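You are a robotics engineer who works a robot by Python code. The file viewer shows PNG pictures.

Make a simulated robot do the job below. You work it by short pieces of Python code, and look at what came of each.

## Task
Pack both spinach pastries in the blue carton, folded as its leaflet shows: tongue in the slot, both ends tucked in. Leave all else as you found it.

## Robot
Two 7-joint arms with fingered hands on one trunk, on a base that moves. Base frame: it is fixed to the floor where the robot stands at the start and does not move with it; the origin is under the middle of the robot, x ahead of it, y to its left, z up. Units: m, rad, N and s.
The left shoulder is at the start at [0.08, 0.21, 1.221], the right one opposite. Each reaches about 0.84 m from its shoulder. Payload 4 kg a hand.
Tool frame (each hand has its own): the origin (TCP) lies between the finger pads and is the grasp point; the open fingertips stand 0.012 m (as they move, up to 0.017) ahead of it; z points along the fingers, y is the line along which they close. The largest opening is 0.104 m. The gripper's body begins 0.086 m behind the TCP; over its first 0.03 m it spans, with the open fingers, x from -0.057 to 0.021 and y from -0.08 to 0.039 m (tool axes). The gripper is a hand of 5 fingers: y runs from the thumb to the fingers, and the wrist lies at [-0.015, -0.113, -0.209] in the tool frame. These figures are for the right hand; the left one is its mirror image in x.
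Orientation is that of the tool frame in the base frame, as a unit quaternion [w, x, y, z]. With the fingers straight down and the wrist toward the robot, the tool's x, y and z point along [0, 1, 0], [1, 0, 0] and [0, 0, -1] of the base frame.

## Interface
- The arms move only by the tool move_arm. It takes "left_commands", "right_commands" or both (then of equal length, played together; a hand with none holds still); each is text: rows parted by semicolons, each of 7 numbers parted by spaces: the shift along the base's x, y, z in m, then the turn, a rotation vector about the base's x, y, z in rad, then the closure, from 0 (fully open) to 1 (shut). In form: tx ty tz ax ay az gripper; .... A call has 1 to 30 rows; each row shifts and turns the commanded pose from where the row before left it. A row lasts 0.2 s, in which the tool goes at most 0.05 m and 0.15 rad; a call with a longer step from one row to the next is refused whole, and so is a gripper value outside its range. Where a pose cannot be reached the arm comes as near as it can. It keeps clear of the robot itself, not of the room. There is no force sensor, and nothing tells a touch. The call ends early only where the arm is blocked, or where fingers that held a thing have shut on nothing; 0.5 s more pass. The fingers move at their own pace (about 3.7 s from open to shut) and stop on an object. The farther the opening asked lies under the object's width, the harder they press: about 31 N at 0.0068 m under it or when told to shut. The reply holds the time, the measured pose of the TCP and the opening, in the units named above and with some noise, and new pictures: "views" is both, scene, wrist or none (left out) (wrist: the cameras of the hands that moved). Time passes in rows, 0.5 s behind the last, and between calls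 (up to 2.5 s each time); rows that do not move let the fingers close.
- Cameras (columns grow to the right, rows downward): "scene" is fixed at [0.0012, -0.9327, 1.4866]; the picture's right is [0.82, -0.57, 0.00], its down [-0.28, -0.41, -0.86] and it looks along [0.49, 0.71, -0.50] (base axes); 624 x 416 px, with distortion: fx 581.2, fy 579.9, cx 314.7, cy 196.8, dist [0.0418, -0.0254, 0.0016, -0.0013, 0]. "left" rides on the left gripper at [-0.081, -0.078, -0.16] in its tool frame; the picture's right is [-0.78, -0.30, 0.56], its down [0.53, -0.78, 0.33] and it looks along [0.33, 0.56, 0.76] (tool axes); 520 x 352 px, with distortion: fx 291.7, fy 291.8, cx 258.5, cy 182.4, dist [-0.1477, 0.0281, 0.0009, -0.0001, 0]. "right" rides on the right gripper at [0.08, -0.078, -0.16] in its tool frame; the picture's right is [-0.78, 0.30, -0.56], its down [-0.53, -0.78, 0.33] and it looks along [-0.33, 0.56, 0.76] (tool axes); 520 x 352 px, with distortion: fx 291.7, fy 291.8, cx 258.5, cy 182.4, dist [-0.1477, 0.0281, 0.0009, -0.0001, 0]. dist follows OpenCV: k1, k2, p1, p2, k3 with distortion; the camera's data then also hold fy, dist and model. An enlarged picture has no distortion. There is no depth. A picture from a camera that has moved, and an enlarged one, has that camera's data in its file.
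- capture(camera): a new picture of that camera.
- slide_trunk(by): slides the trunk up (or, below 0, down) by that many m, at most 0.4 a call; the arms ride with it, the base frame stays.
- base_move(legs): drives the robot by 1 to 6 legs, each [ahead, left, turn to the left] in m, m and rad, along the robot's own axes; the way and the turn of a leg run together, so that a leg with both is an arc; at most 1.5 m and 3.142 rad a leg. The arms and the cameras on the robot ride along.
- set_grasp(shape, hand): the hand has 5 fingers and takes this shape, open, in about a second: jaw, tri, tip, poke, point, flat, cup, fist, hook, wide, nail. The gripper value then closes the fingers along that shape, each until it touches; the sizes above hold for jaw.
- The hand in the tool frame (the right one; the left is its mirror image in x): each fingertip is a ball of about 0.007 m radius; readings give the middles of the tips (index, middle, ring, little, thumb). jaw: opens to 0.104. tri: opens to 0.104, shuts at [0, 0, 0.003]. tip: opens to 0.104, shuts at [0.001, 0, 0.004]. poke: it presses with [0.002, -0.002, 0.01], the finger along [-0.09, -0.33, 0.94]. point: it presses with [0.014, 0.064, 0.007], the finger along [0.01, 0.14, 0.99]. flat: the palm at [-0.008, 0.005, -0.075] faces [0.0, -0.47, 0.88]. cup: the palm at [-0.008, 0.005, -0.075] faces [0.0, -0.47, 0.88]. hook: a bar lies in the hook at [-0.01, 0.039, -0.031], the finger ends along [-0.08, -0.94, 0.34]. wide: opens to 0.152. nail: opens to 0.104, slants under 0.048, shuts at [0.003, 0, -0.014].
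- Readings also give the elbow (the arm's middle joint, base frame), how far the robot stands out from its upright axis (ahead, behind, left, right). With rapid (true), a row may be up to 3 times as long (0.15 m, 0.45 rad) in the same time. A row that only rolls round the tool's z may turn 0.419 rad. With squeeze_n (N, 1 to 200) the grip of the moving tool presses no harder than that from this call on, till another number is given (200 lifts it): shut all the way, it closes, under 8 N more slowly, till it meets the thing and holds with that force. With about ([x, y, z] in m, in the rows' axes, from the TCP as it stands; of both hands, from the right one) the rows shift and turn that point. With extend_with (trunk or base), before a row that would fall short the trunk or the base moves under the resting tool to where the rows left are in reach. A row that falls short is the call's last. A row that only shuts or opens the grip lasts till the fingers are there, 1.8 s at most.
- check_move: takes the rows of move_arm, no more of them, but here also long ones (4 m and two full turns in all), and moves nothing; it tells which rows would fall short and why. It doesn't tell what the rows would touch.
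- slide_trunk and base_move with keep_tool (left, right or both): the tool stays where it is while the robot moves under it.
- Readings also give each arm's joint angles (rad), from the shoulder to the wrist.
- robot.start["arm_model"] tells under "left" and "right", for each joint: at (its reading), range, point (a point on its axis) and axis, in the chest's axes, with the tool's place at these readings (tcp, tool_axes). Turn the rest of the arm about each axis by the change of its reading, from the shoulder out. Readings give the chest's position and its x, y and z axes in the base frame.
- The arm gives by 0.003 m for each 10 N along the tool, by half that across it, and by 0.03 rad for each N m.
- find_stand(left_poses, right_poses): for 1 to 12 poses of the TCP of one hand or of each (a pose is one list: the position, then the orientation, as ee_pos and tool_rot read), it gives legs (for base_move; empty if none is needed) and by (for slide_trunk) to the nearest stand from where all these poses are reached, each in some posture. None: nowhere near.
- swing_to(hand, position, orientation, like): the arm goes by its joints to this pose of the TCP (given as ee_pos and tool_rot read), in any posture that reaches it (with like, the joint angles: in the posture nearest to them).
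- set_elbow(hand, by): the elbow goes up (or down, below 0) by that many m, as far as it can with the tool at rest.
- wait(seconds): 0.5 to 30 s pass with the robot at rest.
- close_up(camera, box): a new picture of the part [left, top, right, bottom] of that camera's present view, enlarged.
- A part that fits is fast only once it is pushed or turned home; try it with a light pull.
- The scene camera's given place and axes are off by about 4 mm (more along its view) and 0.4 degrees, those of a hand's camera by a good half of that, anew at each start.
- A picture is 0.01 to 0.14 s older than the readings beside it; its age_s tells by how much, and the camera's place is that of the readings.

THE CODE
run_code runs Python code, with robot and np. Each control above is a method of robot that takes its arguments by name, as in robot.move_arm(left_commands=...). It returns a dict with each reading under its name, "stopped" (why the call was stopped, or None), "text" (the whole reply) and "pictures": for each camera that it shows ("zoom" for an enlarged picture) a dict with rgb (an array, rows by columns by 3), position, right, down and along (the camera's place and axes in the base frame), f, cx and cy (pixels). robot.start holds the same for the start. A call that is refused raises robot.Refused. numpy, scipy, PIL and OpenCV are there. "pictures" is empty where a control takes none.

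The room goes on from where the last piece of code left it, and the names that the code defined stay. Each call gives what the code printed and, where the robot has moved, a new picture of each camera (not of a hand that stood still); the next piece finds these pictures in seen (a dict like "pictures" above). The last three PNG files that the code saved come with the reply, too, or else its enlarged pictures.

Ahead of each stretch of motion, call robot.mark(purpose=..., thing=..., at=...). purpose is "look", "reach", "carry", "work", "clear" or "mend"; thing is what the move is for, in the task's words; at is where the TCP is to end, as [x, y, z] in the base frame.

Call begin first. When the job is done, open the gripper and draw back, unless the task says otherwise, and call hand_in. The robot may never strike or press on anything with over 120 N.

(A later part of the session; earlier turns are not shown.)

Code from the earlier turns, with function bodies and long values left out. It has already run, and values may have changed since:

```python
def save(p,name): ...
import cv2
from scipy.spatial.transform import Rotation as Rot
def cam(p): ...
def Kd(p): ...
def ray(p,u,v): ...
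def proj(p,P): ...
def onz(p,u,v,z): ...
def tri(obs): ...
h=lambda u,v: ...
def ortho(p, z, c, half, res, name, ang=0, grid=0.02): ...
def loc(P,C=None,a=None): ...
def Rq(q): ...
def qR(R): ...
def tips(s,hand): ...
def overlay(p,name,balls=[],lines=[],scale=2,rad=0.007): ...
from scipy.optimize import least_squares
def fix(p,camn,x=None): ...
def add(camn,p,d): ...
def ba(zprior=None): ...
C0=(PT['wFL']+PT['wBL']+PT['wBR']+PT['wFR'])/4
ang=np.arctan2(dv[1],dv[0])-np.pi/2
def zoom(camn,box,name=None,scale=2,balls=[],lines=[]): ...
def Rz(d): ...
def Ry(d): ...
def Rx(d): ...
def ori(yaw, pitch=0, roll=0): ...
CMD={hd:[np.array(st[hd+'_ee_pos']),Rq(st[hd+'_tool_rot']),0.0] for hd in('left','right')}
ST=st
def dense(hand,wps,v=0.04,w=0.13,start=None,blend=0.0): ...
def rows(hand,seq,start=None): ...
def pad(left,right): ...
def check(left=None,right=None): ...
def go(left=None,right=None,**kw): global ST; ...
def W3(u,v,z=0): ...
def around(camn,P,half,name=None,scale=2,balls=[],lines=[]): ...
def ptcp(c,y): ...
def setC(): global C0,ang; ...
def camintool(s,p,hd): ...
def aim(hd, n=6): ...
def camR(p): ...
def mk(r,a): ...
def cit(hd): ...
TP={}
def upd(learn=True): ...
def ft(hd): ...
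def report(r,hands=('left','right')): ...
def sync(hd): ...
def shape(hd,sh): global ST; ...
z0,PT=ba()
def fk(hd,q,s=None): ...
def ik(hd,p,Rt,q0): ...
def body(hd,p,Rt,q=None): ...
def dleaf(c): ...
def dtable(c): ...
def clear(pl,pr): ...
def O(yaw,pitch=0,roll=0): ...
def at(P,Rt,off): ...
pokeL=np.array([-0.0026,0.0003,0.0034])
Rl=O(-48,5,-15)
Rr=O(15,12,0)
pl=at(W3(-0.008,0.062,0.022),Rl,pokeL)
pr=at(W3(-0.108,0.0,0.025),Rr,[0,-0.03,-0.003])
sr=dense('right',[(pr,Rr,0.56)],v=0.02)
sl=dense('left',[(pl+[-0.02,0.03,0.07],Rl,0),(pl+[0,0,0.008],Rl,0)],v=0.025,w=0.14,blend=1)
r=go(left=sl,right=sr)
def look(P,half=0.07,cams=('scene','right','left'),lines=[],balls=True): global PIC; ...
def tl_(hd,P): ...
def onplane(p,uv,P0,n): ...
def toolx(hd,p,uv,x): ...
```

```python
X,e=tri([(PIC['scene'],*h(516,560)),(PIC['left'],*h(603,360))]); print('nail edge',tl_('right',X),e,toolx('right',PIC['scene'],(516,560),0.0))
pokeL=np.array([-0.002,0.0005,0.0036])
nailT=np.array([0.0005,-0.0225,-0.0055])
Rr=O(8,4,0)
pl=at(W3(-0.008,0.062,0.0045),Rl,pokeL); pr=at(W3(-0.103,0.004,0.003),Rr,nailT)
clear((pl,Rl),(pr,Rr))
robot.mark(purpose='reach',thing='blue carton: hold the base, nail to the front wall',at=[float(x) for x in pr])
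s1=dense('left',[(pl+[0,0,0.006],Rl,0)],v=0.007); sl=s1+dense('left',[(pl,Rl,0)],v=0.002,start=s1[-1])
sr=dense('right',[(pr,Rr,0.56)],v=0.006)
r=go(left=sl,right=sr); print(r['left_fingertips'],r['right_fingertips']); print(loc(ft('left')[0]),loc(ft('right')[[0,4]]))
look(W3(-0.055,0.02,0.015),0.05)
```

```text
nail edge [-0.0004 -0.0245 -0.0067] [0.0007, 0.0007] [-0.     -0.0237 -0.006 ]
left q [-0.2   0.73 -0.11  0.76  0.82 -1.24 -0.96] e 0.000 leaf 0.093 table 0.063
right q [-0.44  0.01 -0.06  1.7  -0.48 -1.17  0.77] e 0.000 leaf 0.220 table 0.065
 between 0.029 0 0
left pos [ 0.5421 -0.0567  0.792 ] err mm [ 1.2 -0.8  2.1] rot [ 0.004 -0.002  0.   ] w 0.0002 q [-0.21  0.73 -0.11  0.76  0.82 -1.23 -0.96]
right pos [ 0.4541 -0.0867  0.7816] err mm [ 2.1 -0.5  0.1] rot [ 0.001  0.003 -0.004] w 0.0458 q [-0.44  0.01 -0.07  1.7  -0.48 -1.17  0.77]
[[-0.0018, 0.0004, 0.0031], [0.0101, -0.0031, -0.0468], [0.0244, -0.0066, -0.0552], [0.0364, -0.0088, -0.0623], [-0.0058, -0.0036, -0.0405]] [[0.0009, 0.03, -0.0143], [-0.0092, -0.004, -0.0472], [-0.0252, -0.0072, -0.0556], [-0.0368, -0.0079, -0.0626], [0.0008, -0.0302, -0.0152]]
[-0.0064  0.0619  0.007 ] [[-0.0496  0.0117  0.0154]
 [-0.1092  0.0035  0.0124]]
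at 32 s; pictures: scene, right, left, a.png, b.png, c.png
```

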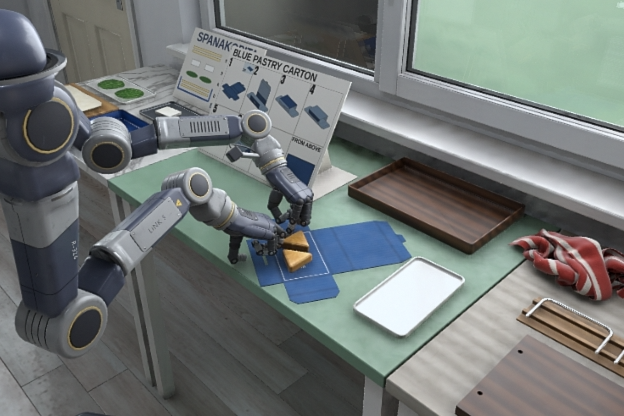

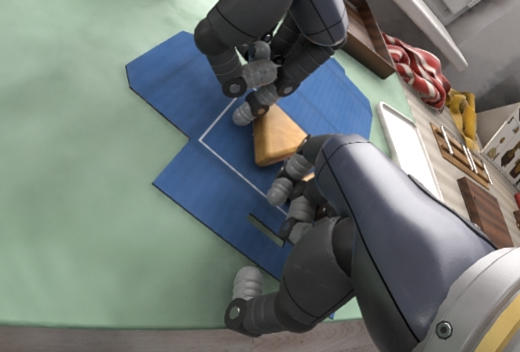

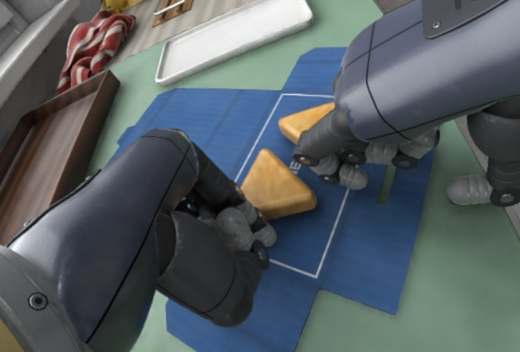

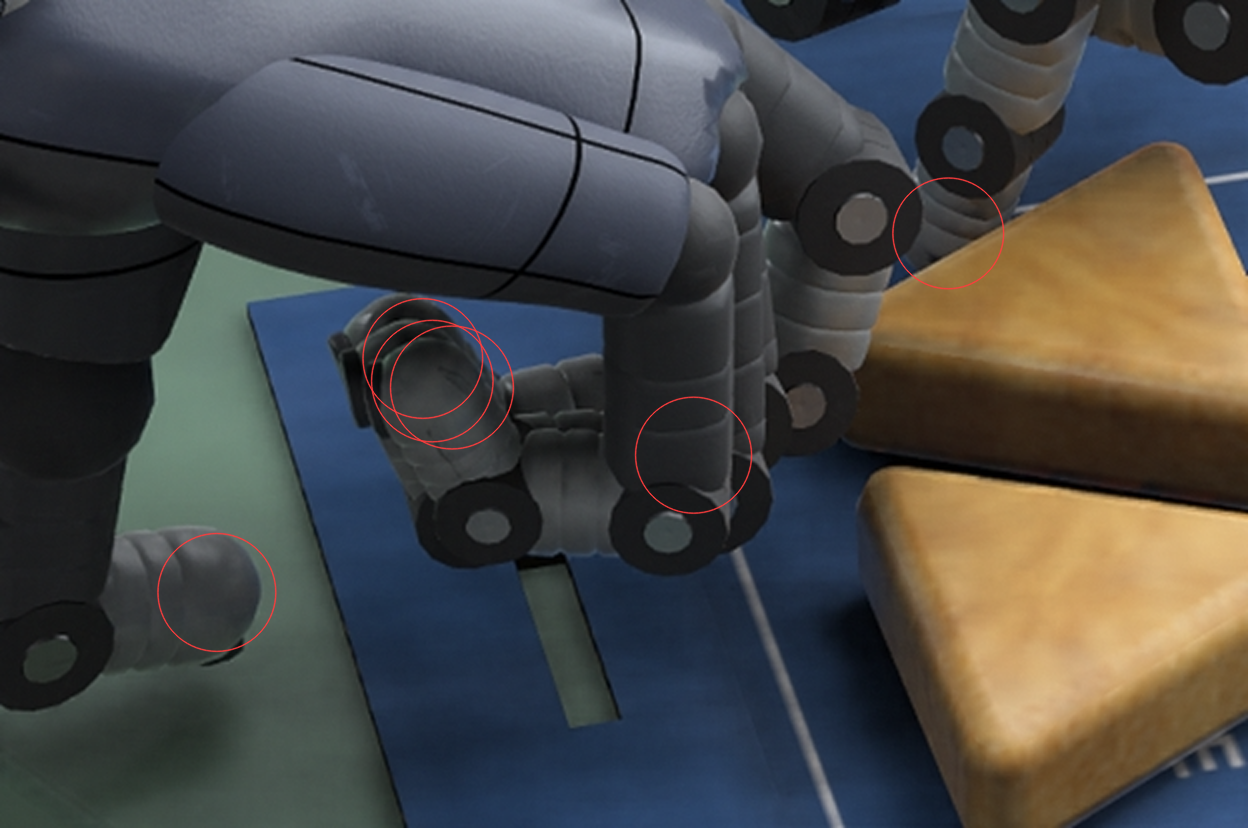

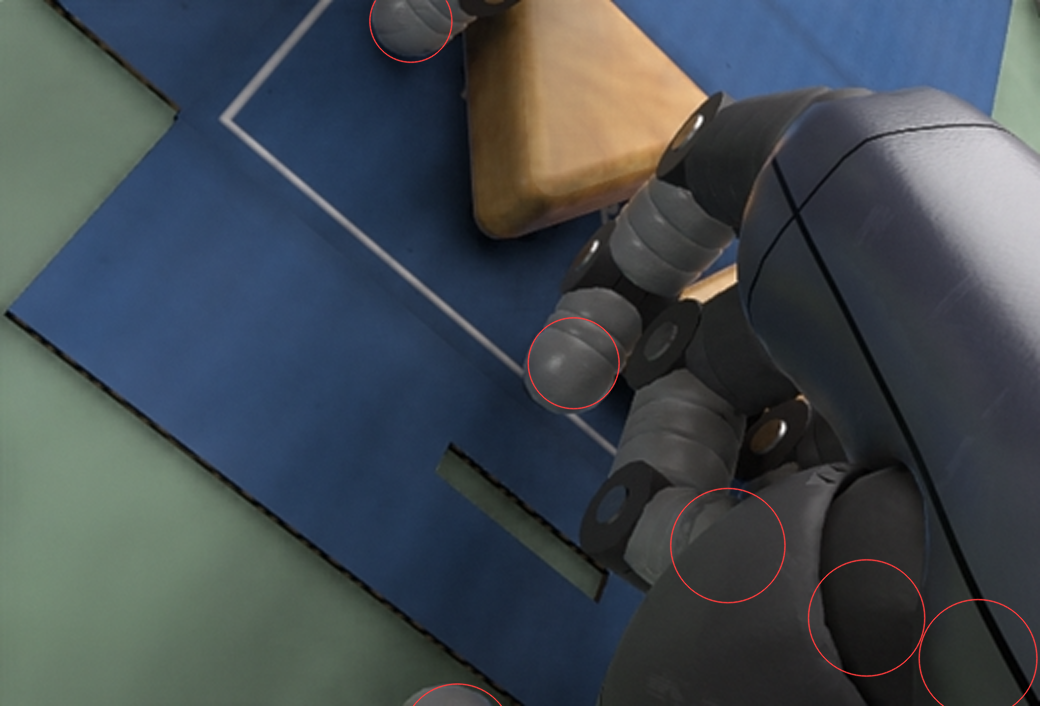

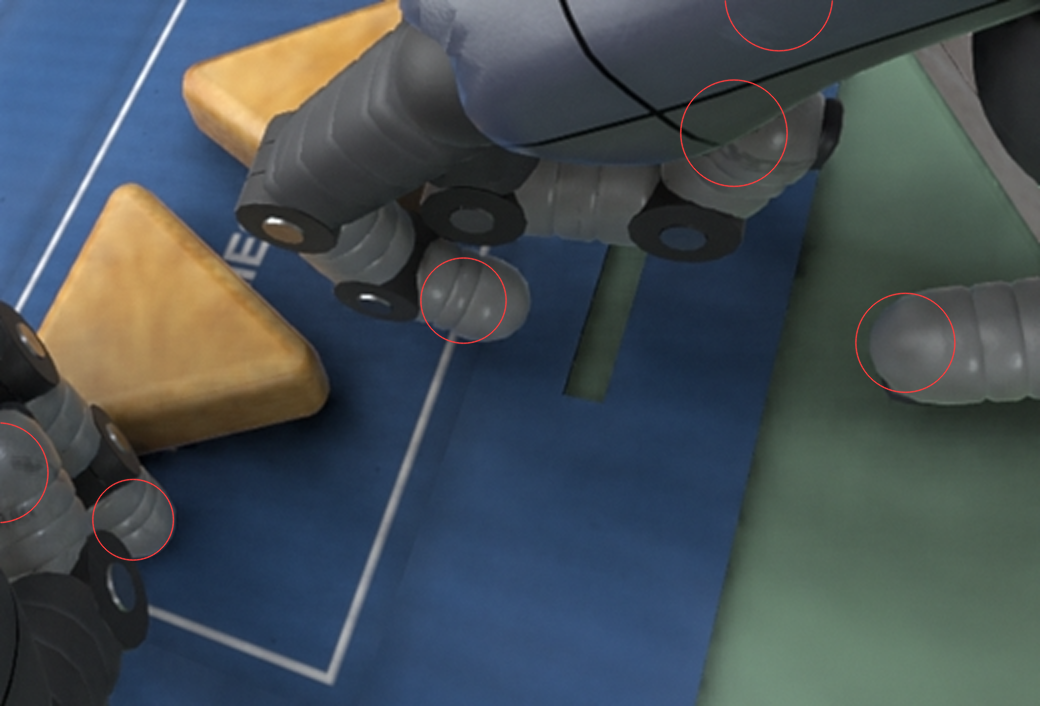

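```python
sync('left');sync('right')
box=[222,205,322,272]
A0=zoom('scene',box)
def shift(A,B,P,half=14):
    u,v=proj(A,P)[0].round().astype(int)
    g=lambda p:cv2.cvtColor(np.asarray(p['rgb']).astype('uint8'),cv2.COLOR_RGB2GRAY)
    T=g(A)[max(0,v-half):v+half,max(0,u-half):u+half]; m=60
    x0,y0=max(0,u-half-m),max(0,v-half-m)
    Sr=g(B)[y0:v+half+m,x0:u+half+m]
    M=cv2.matchTemplate(cv2.resize(Sr,None,fx=4,fy=4),cv2.resize(T,None,fx=4,fy=4),cv2.TM_CCOEFF_NORMED); _,sc,_,l=cv2.minMaxLoc(M)
    d=np.array([x0+l[0]/4-max(0,u-half),y0+l[1]/4-max(0,v-half)])
    return (d*((P-A['position'])@A['along'])/A['f']*1000).round(2),round(sc,2)
def expd(A,P,dP): return ((proj(A,P+dP)-proj(A,P))[0]*((P-A['position'])@A['along'])/A['f']*1000).round(2)
nailT=np.array([0.0,-0.0245,-0.0062])
pl=at(W3(-0.008,0.062,0.004),Rl,pokeL); pl[:2]=CMD['left'][0][:2]; pl[2]=min(pl[2],CMD['left'][0][2]-0.0012)
pr=at(W3(-0.098,0.004,-0.003),Rr,nailT)
dl,dr=pl-CMD['left'][0],pr-CMD['right'][0]; print(dl,dr)
Pl=ft('left')[0]+[0,0,0.012]; Pt=ft('right')[4]; Ph=TP['right'][0]+TP['right'][1].apply([-0.048,0.012,-0.0416])
robot.mark(purpose='reach',thing='blue carton: front wall edge',at=[float(x) for x in pr])
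r=go(left=dense('left',[(pl,Rl,0)],v=0.001),right=dense('right',[(pr,Rr,0.56)],v=0.003))
A1=zoom('scene',box,'a.png')
print('left',shift(A0,A1,Pl),expd(A0,Pl,dl)); print('thumb',shift(A0,A1,Pt,26),'hand',shift(A0,A1,Ph),expd(A0,Pt,dr))
print(r['left_fingertips'][0],r['right_fingertips'][4])
p2=around('right',ft('right')[4],0.025,'b.png');p3=around('left',ft('right')[4],0.025,'c.png')
```

```text
sync left [-0.1 -0.   0.2] [-0.003  0.008 -0.003]
sync right [-0.2  0.6  0.5] [ 0.005 -0.001 -0.004]
[ 0.      0.     -0.0012] [ 0.007  -0.0021 -0.0071]
left pos [ 0.5413 -0.0565  0.7923] err mm [ 0.6 -0.6  3.4] rot [ 0.003 -0.005  0.   ] w 0.0002 q [-0.21  0.73 -0.11  0.77  0.82 -1.23 -0.96]
right pos [ 0.4615 -0.0874  0.7758] err mm [2.6 0.3 0.8] rot [ 0.001  0.003 -0.002] w 0.0458 q [-0.43  0.02 -0.06  1.66 -0.48 -1.14  0.77]
left (array([  4.56, -19.86]), 0.8) [0.02 1.  ]
thumb (array([6.33, 3.81]), 0.79) hand (array([6.35, 3.53]), 0.98) [7.59 4.4 ]
[-0.0018, 0.0004, 0.0031] [0.0015, -0.0309, -0.0158]
at 33 s; pictures: scene, right, a.png, b.png, c.png
```

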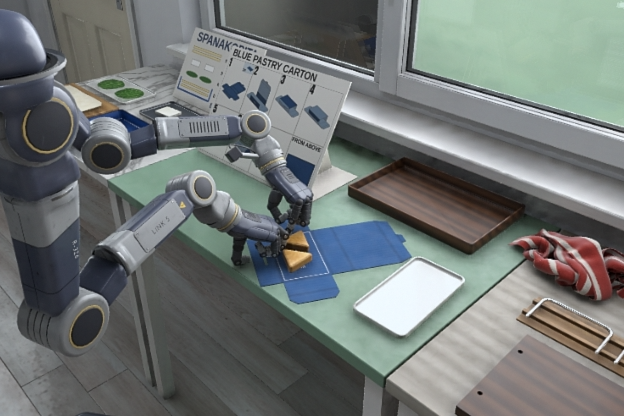

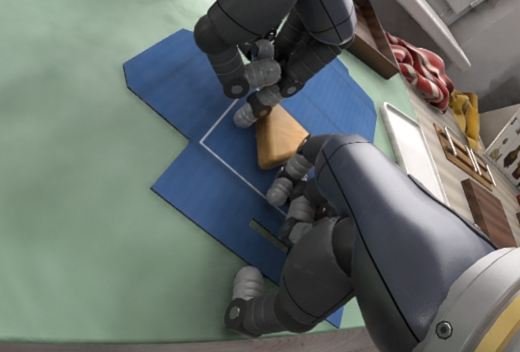

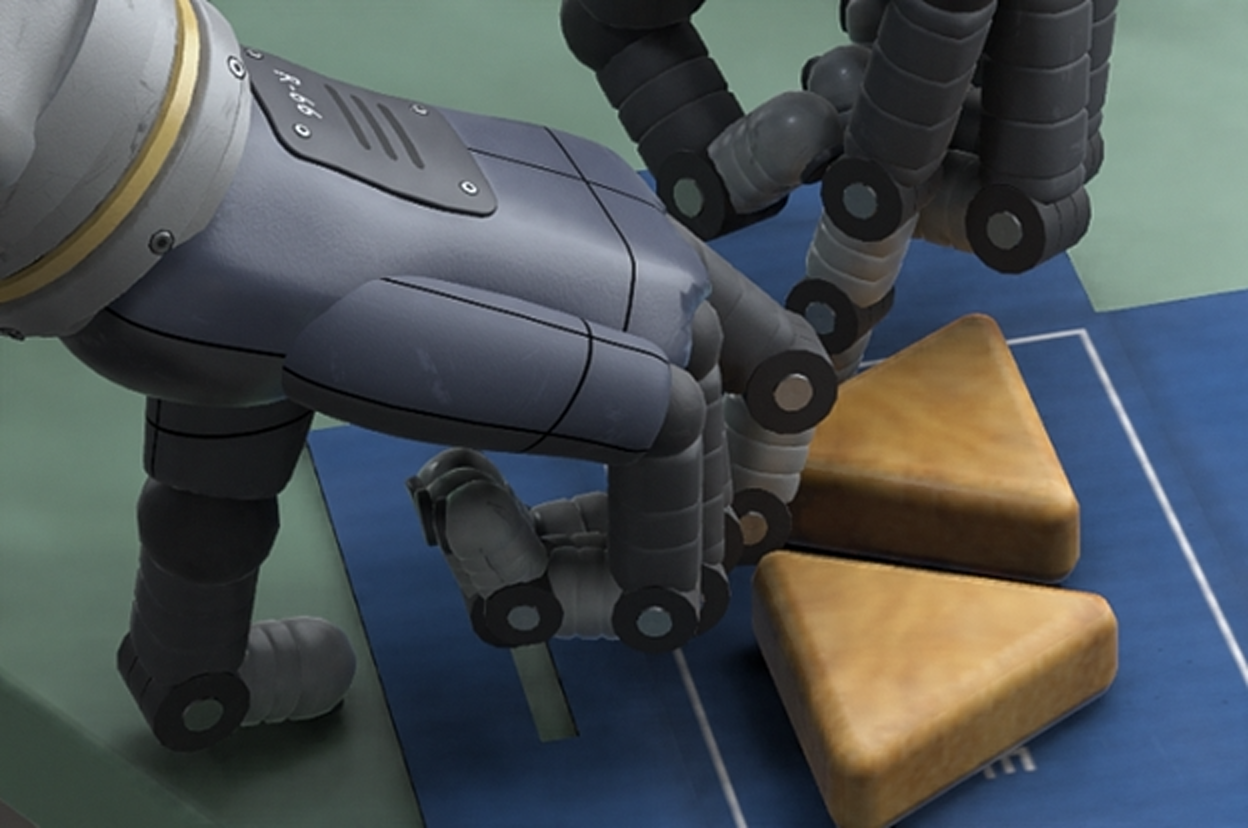

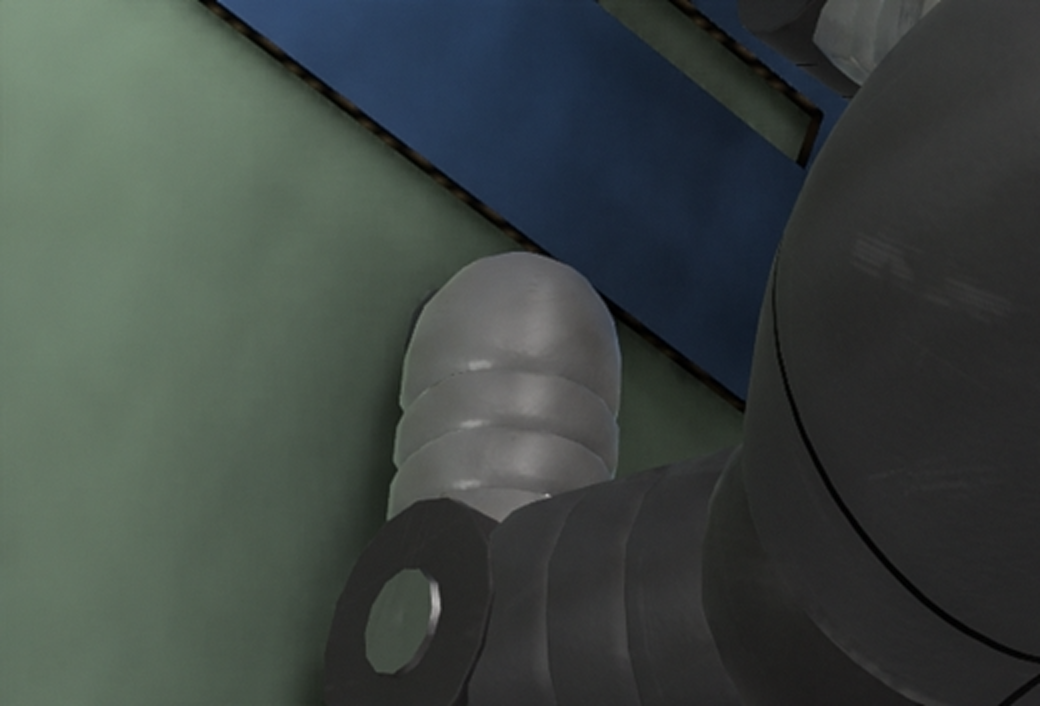

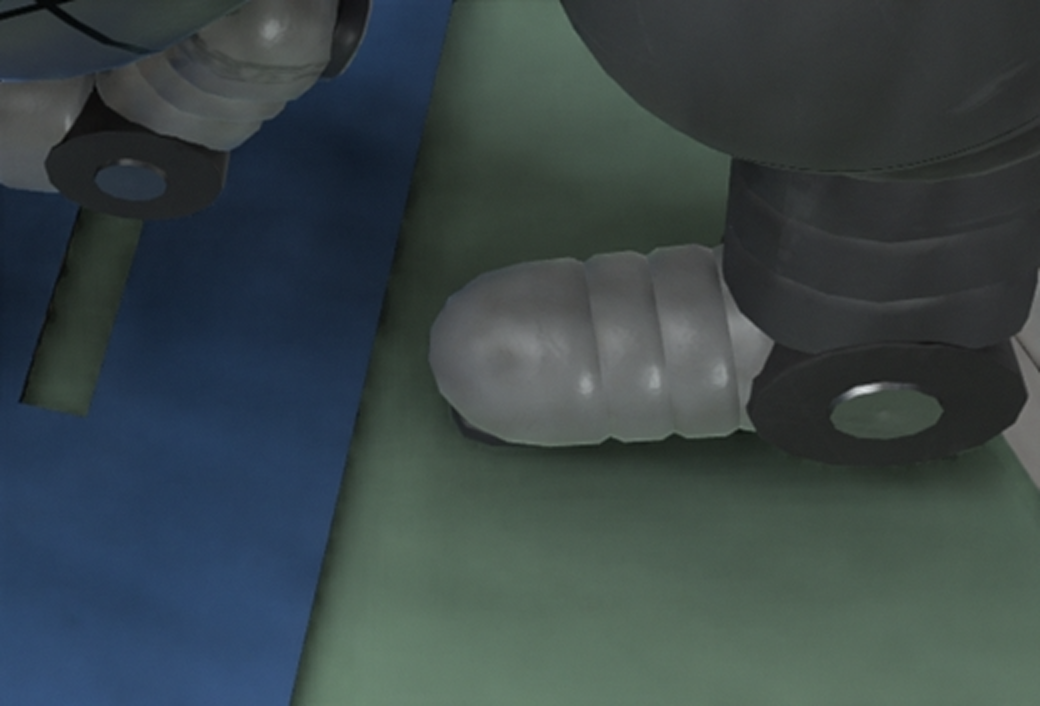

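```python
pr=at(W3(-0.090,0.004,-0.0038),Rr,nailT)
robot.mark(purpose='work',thing='blue carton: front wall',at=[float(x) for x in pr])
r=go(right=dense('right',[(at(W3(-0.096,0.004,-0.0038),Rr,nailT),Rr,0.56),(pr,Rr,0.56)],v=0.002))
A2=zoom('scene',box,'a.png')
print('thumb',shift(A1,A2,Pt+dr,26),'hand',shift(A1,A2,Ph+dr),'carton',shift(A1,A2,W3(0.0445,0.075)),shift(A1,A2,W3(-0.068,-0.017)))
print(r['right_fingertips'][4])
p2=around('right',ft('right')[4],0.025,'b.png');p3=around('left',ft('right')[4],0.025,'c.png')
```

```text
right pos [ 0.4671 -0.089   0.7746] err mm [0.7 1.4 0.4] rot [ 0.001  0.002 -0.002] w 0.0462 q [-0.42  0.04 -0.05  1.65 -0.46 -1.14  0.75]
thumb (array([ 5.71, -0.9 ]), 0.72) hand (array([ 6.62, -1.58]), 0.87) carton (array([0.09, 0.  ]), 1.0) (array([0.08, 0.  ]), 0.94)
[0.0015, -0.0309, -0.0158]
at 35 s; pictures: scene, right, a.png, b.png, c.png
```

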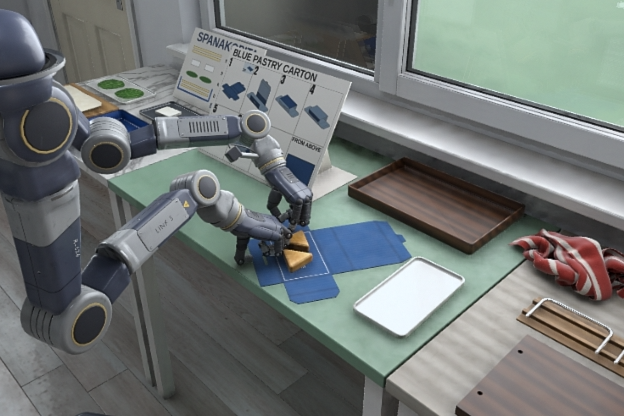

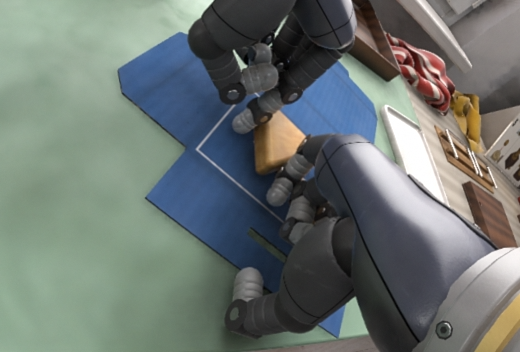

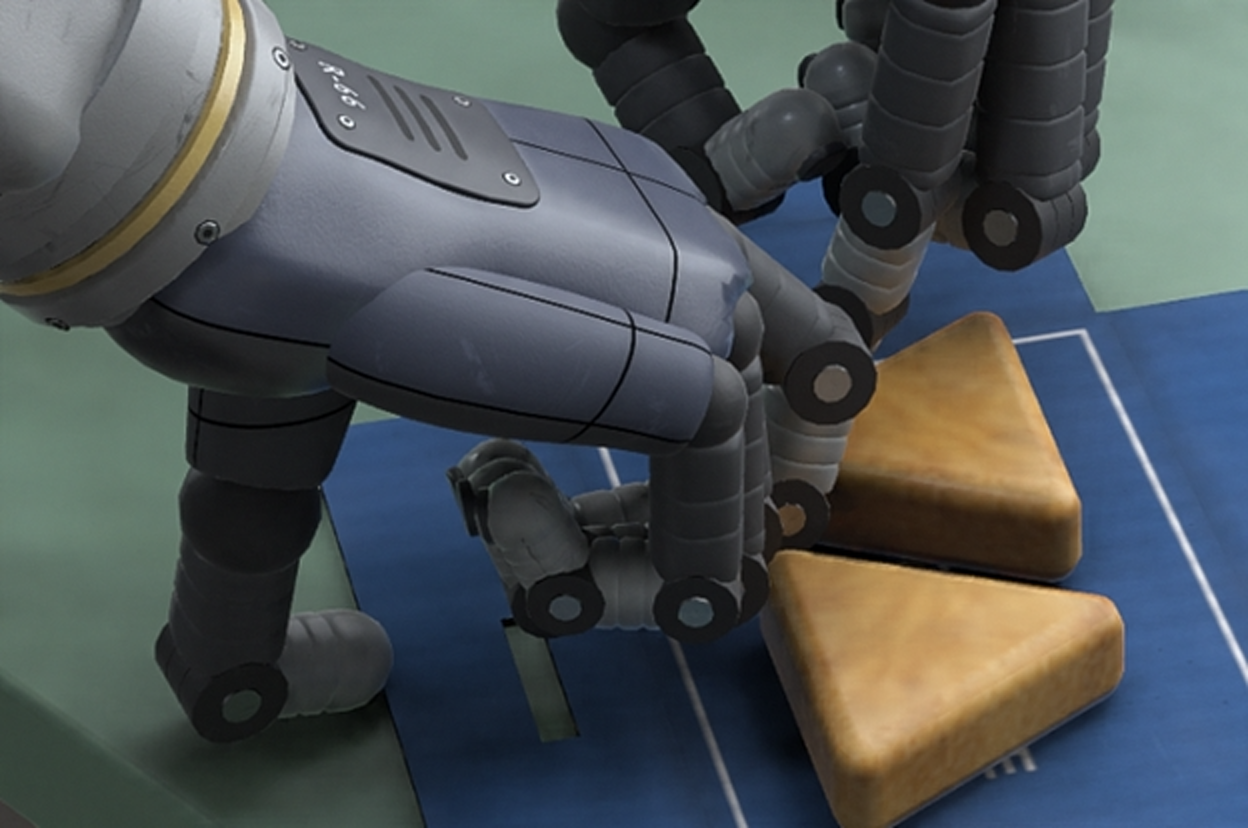

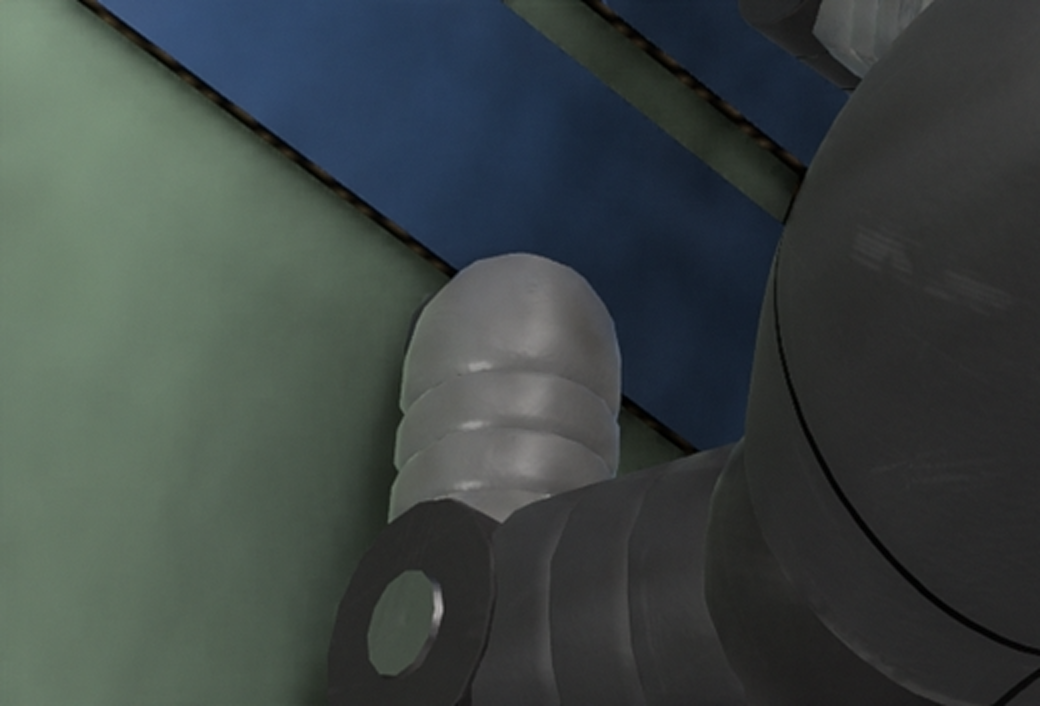

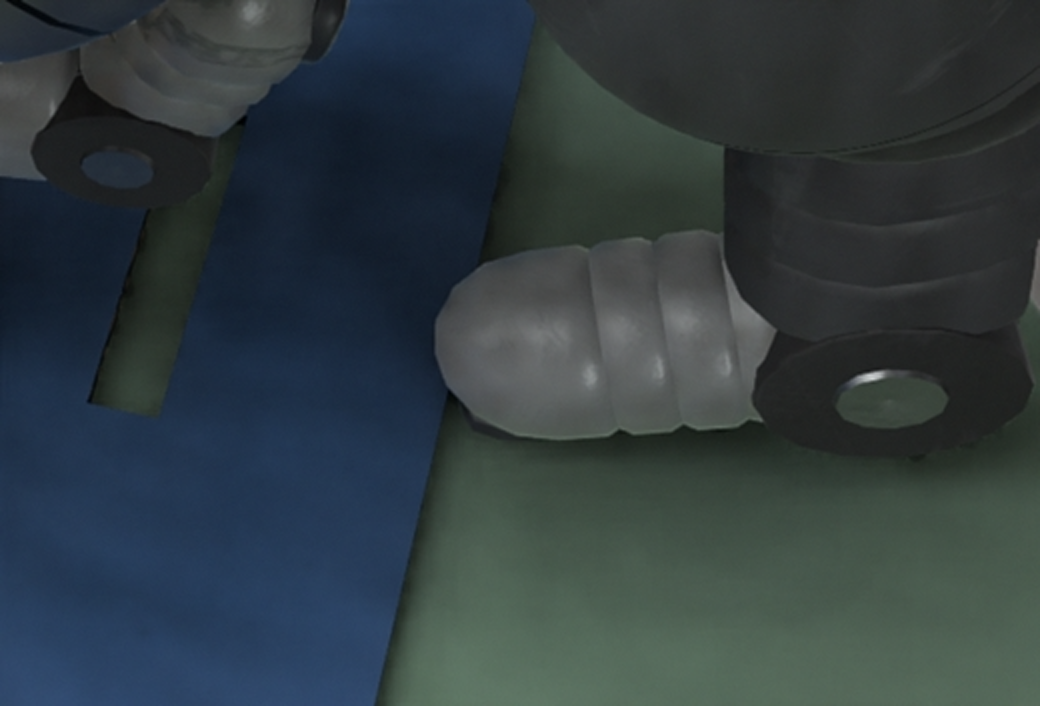

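```python
report(ST); print(ST['left_fingertips'],ST['right_fingertips']); print(loc(ft('left')[0]),loc(ft('right')))
look(W3(-0.02,0.035,0.015),0.04)
```

```text
left pos [ 0.5403 -0.056   0.7924] err mm [-0.5 -0.1  3.6] rot [ 0.003 -0.005  0.002] w 0.0002 q [-0.21  0.73 -0.11  0.76  0.82 -1.23 -0.96]
right pos [ 0.467  -0.089   0.7746] err mm [0.6 1.3 0.5] rot [ 0.001  0.002 -0.002] w 0.0462 q [-0.42  0.04 -0.05  1.65 -0.46 -1.14  0.75]
[[-0.0023, 0.0027, 0.0031], [0.0101, -0.0031, -0.0468], [0.0244, -0.0066, -0.0552], [0.0364, -0.0088, -0.0623], [-0.0058, -0.0036, -0.0405]] [[0.0009, 0.03, -0.0143], [-0.0092, -0.004, -0.0472], [-0.0252, -0.0072, -0.0556], [-0.0368, -0.0079, -0.0626], [0.0015, -0.0309, -0.0158]]
[-0.0071  0.06    0.0078] [[-0.0367  0.0138  0.0085]
 [-0.0711 -0.0012  0.039 ]
 [-0.0726 -0.0176  0.0471]
 [-0.0722 -0.0292  0.0541]
 [-0.097   0.006   0.0059]]
at 35 s; pictures: a.png, b.png, c.png
```

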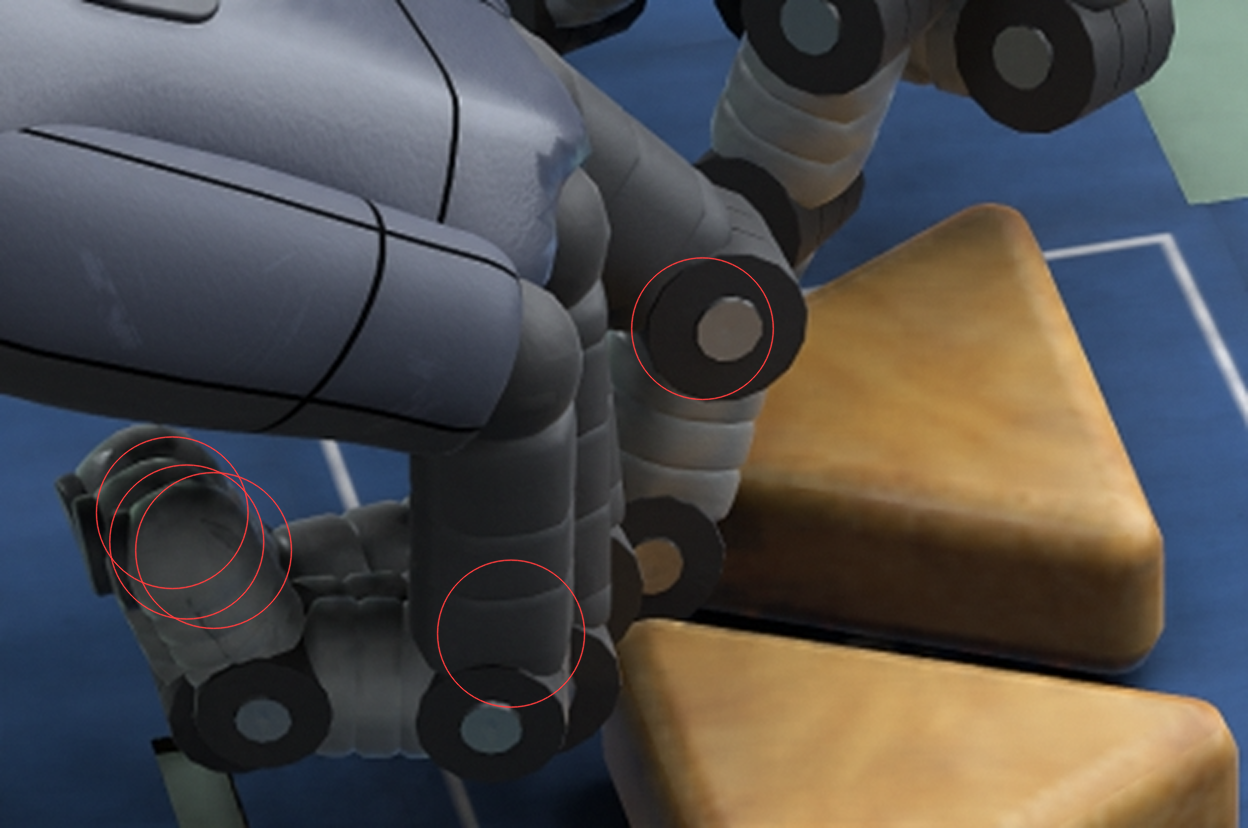

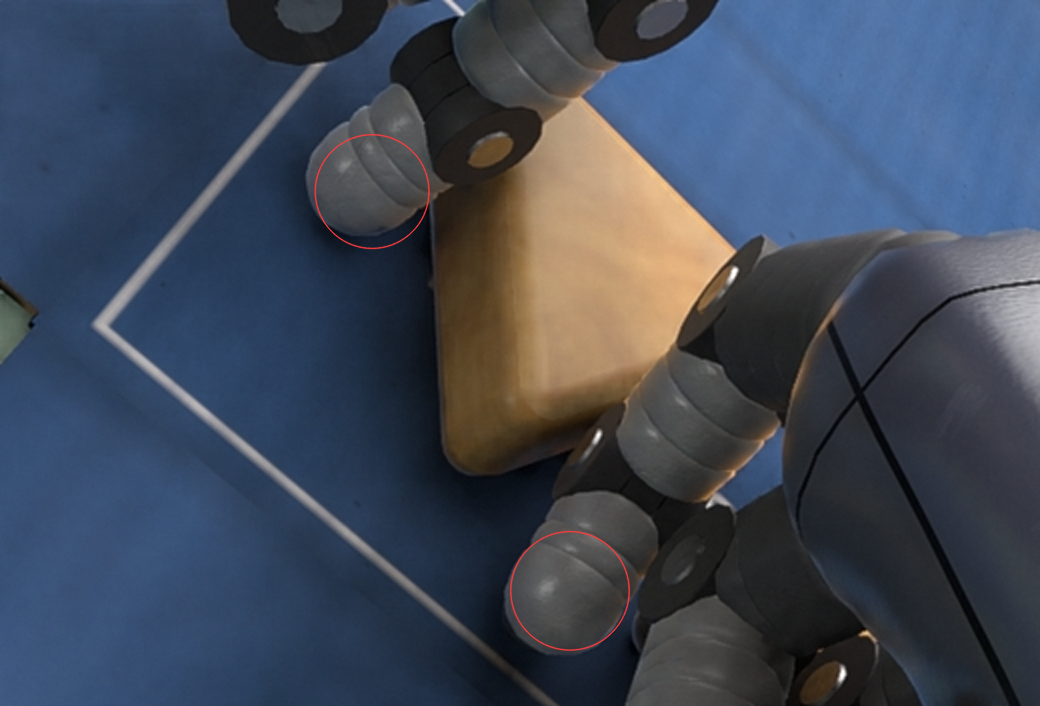

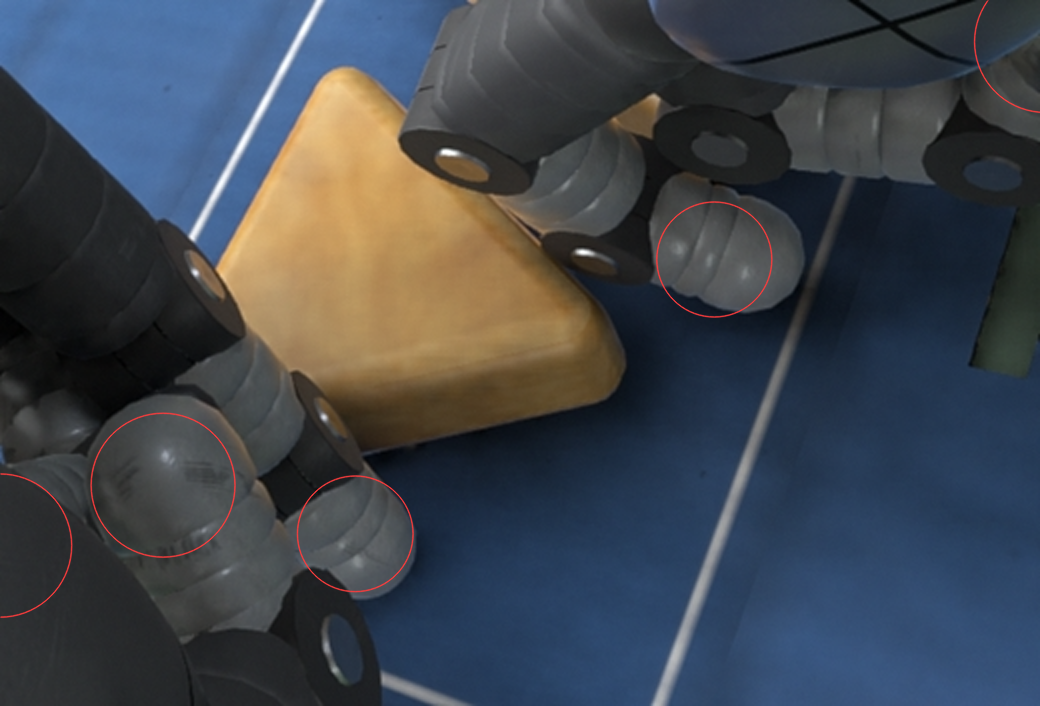

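```python
def fw(b,extra=0.0018):
    b=np.radians(b); return (at(W3(-0.090+extra+0.044*(1-np.cos(b)),0.004,-0.0038+0.044*np.sin(b)),Rr,nailT),Rr,0.56)
robot.mark(purpose='work',thing='blue carton: raise the front wall',at=[float(x) for x in fw(20)[0]])
r=go(right=[fw(b) for b in(0,0,2,5,9,14,20)])
print(r['left_fingertips'][0],r['right_fingertips'][4])
A3=zoom('scene',[222,215,332,295],'a.png')
p2=around('right',ft('right')[4]+[0.02,0.03,0],0.05,'b.png');p3=around('left',ft('right')[4],0.04,'c.png')
```

```text
right pos [ 0.472  -0.0921  0.7887] err mm [ 1.4 -0.3 -0.5] rot [ 0.002 -0.    -0.002] w 0.0455 q [-0.41  0.06 -0.05  1.68 -0.45 -1.18  0.72]
[-0.0035, -0.0028, 0.002] [0.0011, -0.0299, -0.015]
at 37 s; pictures: scene, right, a.png, b.png, c.png
```

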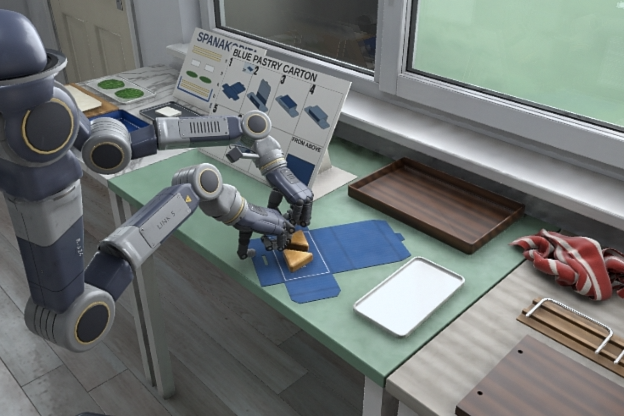

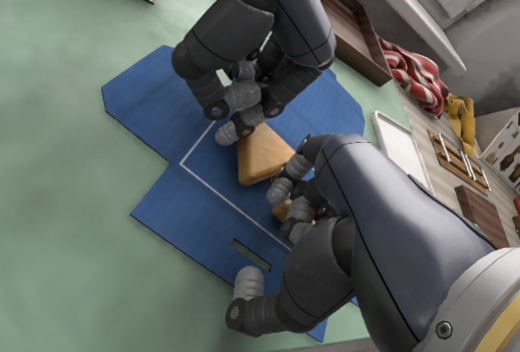

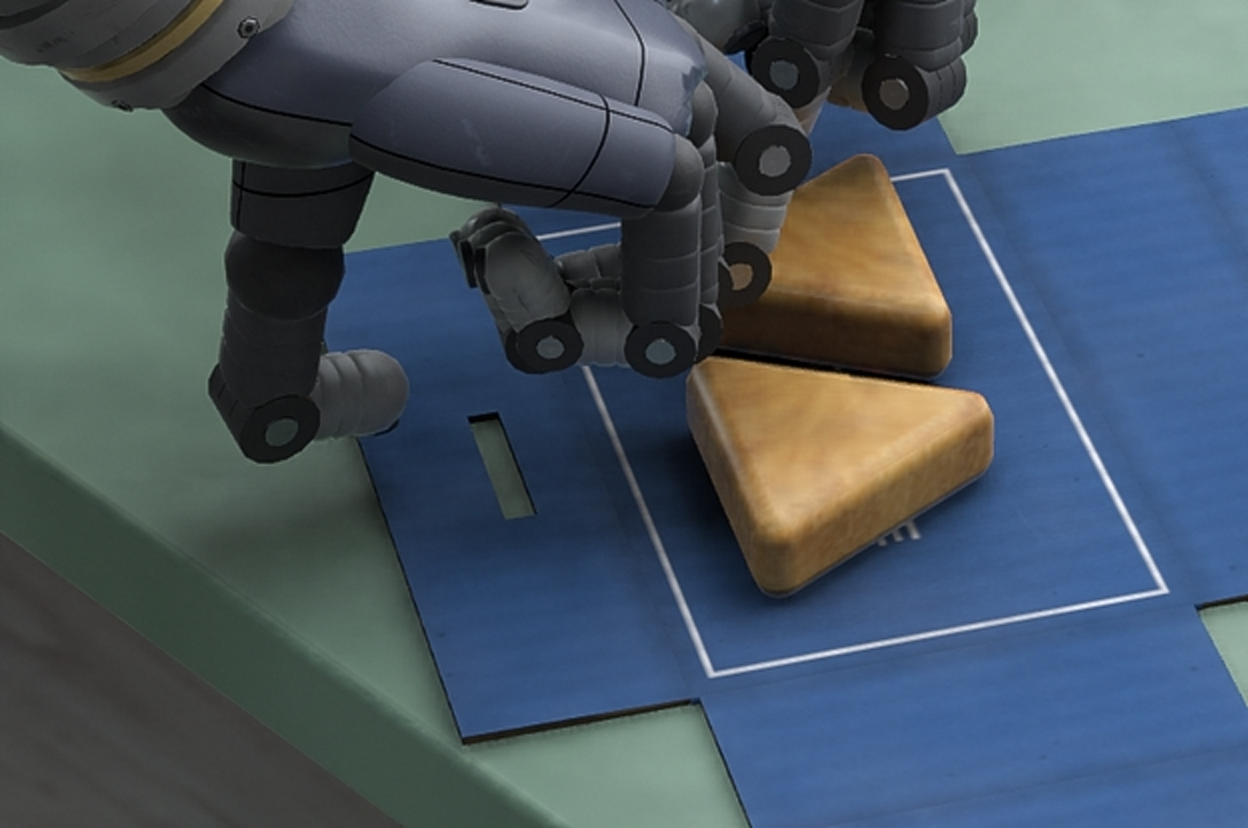

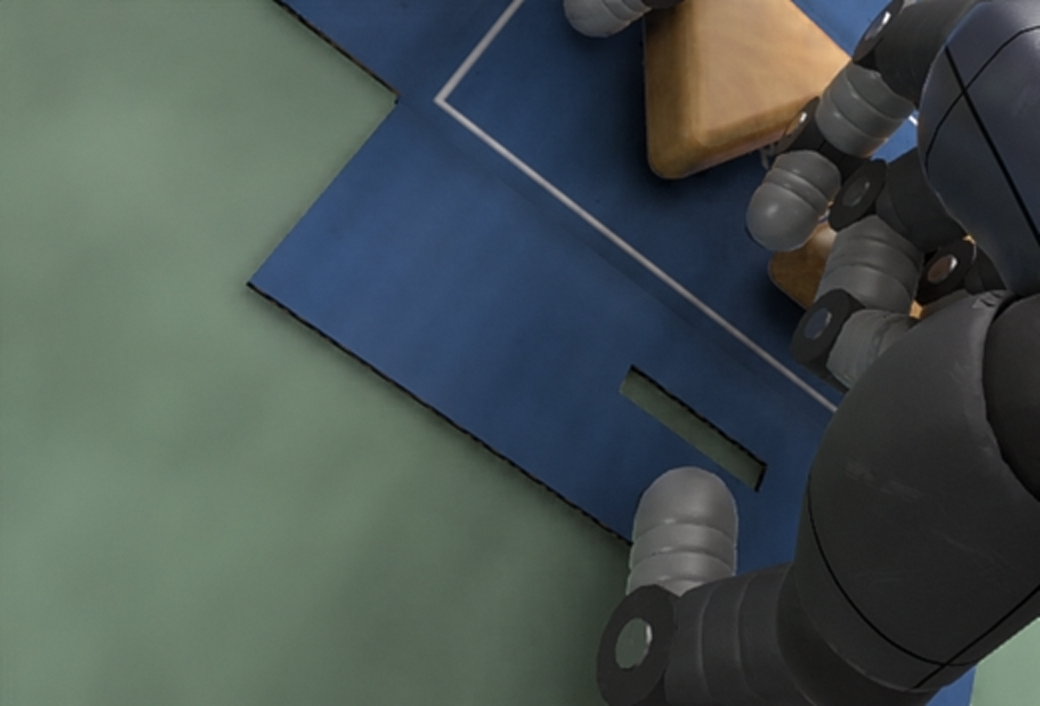

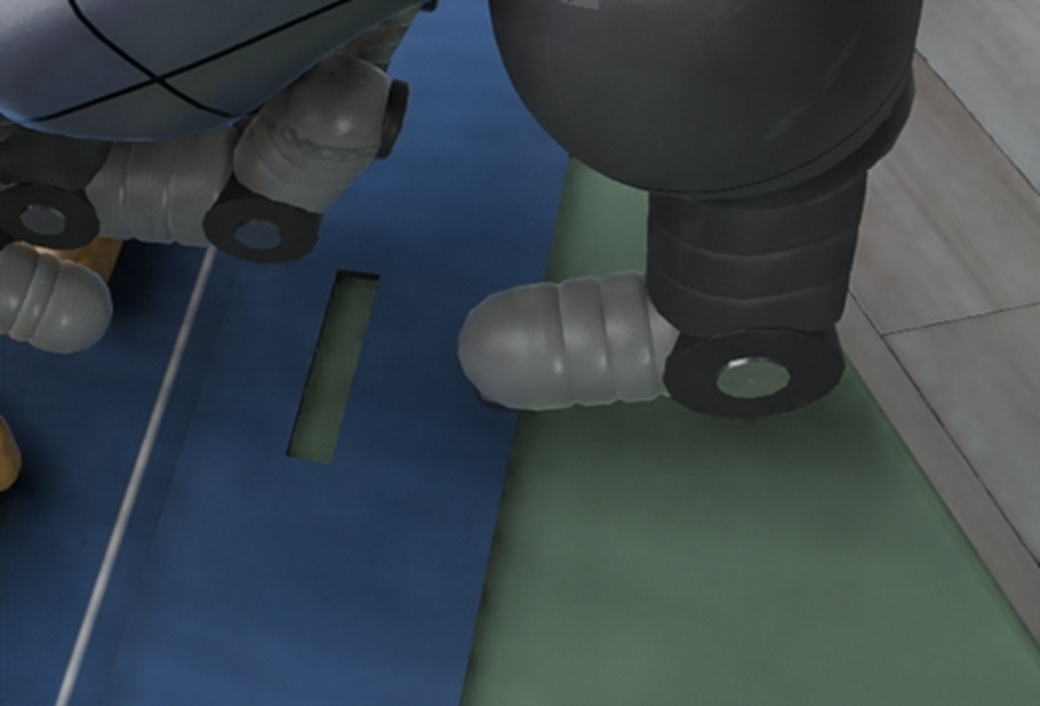

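```python
def fitpose(obs,set_=True):
    global C0,ang
    def res(x):
        r=[]
        for p,uv,l in obs:
            P=np.r_[x[:2],C0[2]]+Rot.from_euler('z',x[2]).apply(l); r+=list((proj(p,P)[0]-h(*uv))*((P-p['position'])@p['along'])/p['f']*1000)
        return np.array(r)
    s=least_squares(res,np.r_[C0[:2],ang],x_scale=0.001)
    print('moved (u,v) mm',(loc(np.r_[s.x[:2],C0[2]])[:2]*1000).round(1),'turn',np.degrees(s.x[2]-ang).round(2),'res',s.fun.round(1))
    if set_: C0=np.r_[s.x[:2],C0[2]]; ang=s.x[2]; print(C0,np.degrees(ang))
print({k:loc(v)[:2] for k,v in PT.items()})
fitpose([(A3,(947,172),[0.0443,0.0747,0]),(A3,(1165,590),[0.0443,-0.0747,0]),(A3,(712,674),[-0.0443,-0.0747,0]),(A3,(462,739),[-0.0927,-0.0797,0])])
```

```text
{'endL2': array([-0.0363,  0.1459]), 'endR2': array([-0.0363, -0.146 ]), 'fl2': array([0.2232, 0.0674]), 'fl3': array([ 0.2219, -0.0681]), 'frontL': array([-0.093 ,  0.0796]), 'frontR': array([-0.093 , -0.0795]), 't3': array([ 0.2338, -0.012 ]), 'wBL': array([0.0446, 0.0746]), 'wBR': array([ 0.0444, -0.0748]), 'wFL': array([-0.0446,  0.0748]), 'wFR': array([-0.0444, -0.0746])}
moved (u,v) mm [-0.3  0.9] turn 1.14 res [-0.1 -0.2 -0.1  0.3  0.   0.1  0.2 -0.2]
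[ 0.5258 -0.118   0.7825] -18.082639112192094
at 37 s; pictures: none, as the robot has not moved
```

```python
Rl=O(-76,0,-8); Rr=O(5,15,0)
plh=W3(-0.0165,0.104,0.0)
pr=at(W3(-0.112,0.01,0.026),Rr,[0,-0.04,-0.005])
clear((plh+[0,0,0.055],Rl),(pr,Rr)); clear((plh+[0,0,0.008],Rl),(pr+[0.015,0,-0.02],Rr))
sl=dense('left',[(CMD['left'][0]+[0,0.003,0.02],None,0),(plh+[0,0,0.055],Rl,0)],v=0.02,blend=0.5); sr=dense('right',[(pr,Rr,0.36)],v=0.01)
check(left=sl,right=sr)
robot.mark(purpose='mend',thing='blue carton: hold it at two points',at=[float(x) for x in plh])
r=go(left=sl,right=sr)
shape('left','tip')
r=go(left=dense('left',[(plh+[0,0,0.04],Rl,0.3),(plh+[0,0,0.02],Rl,0.45)],v=0.01))
print(r['left_fingertips'],r['right_fingertips'])
look(W3(-0.05,0.05,0.03),0.08,cams=('scene','right'))
p3=around('scene',ft('right')[4],0.03,'c.png',balls=ft('right'))
```

```text
left q [-0.15  0.93 -0.2   0.65  0.82 -1.55 -1.33] e 0.000 leaf 0.096 table 0.117
right q [-0.48 -0.03 -0.12  1.75 -0.7  -1.12  0.94] e 0.000 leaf 0.237 table 0.087
 between 0.063 14 0
left q [-0.17  0.93 -0.19  0.48  0.82 -1.44 -1.44] e 0.000 leaf 0.073 table 0.070
right q [-0.47 -0.   -0.1   1.65 -0.71 -1.05  0.97] e 0.000 leaf 0.216 table 0.067
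 between 0.054 8 8
5 rows: every row is in reach
left fingertips at the last pose, as now bent (base frame): [[0.54, -0.011, 0.836], [0.558, -0.012, 0.883], [0.575, -0.009, 0.888], [0.588, -0.008, 0.894], [0.543, -0.01, 0.879]]
right fingertips at the last pose, as now bent (base frame): [[0.486, -0.087, 0.835], [0.444, -0.087, 0.858], [0.435, -0.102, 0.866], [0.43, -0.113, 0.872], [0.43, -0.074, 0.821]]
left pos [ 0.5406 -0.0137  0.8387] err mm [-1.8  0.3  1.3] rot [-0.001 -0.002  0.005] w 0.0002 q [-0.15  0.91 -0.21  0.68  0.82 -1.56 -1.32]
right pos [ 0.4614 -0.0815  0.8149] err mm [0.1 1.3 0.9] rot [ 0.001 -0.002  0.005] w 0.0658 q [-0.48 -0.04 -0.12  1.76 -0.71 -1.12  0.95]
left tip [[0.0, 0.0526, 0.0049], [0.0101, -0.0031, -0.0468], [0.0244, -0.0066, -0.0552], [0.0354, -0.0089, -0.0619], [-0.0014, -0.0559, 0.0023]] 0.0935
left pos [ 0.5398 -0.0138  0.803 ] err mm [-2.6  0.2  0.5] rot [-0.     0.001  0.002] w 0.0571 q [-0.16  0.91 -0.2   0.56  0.82 -1.47 -1.4 ]
[[0.0, 0.0359, 0.0045], [0.0097, -0.0047, -0.046], [0.0247, -0.0064, -0.0561], [0.0373, -0.0079, -0.0615], [-0.0004, -0.0362, 0.0034]] [[0.0006, 0.0398, 0.0001], [-0.0092, -0.004, -0.0472], [-0.0252, -0.0072, -0.0556], [-0.0368, -0.0079, -0.0626], [-0.0001, -0.0409, -0.0011]]
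at 43 s; pictures: scene, right, left, a.png, b.png, c.png
```

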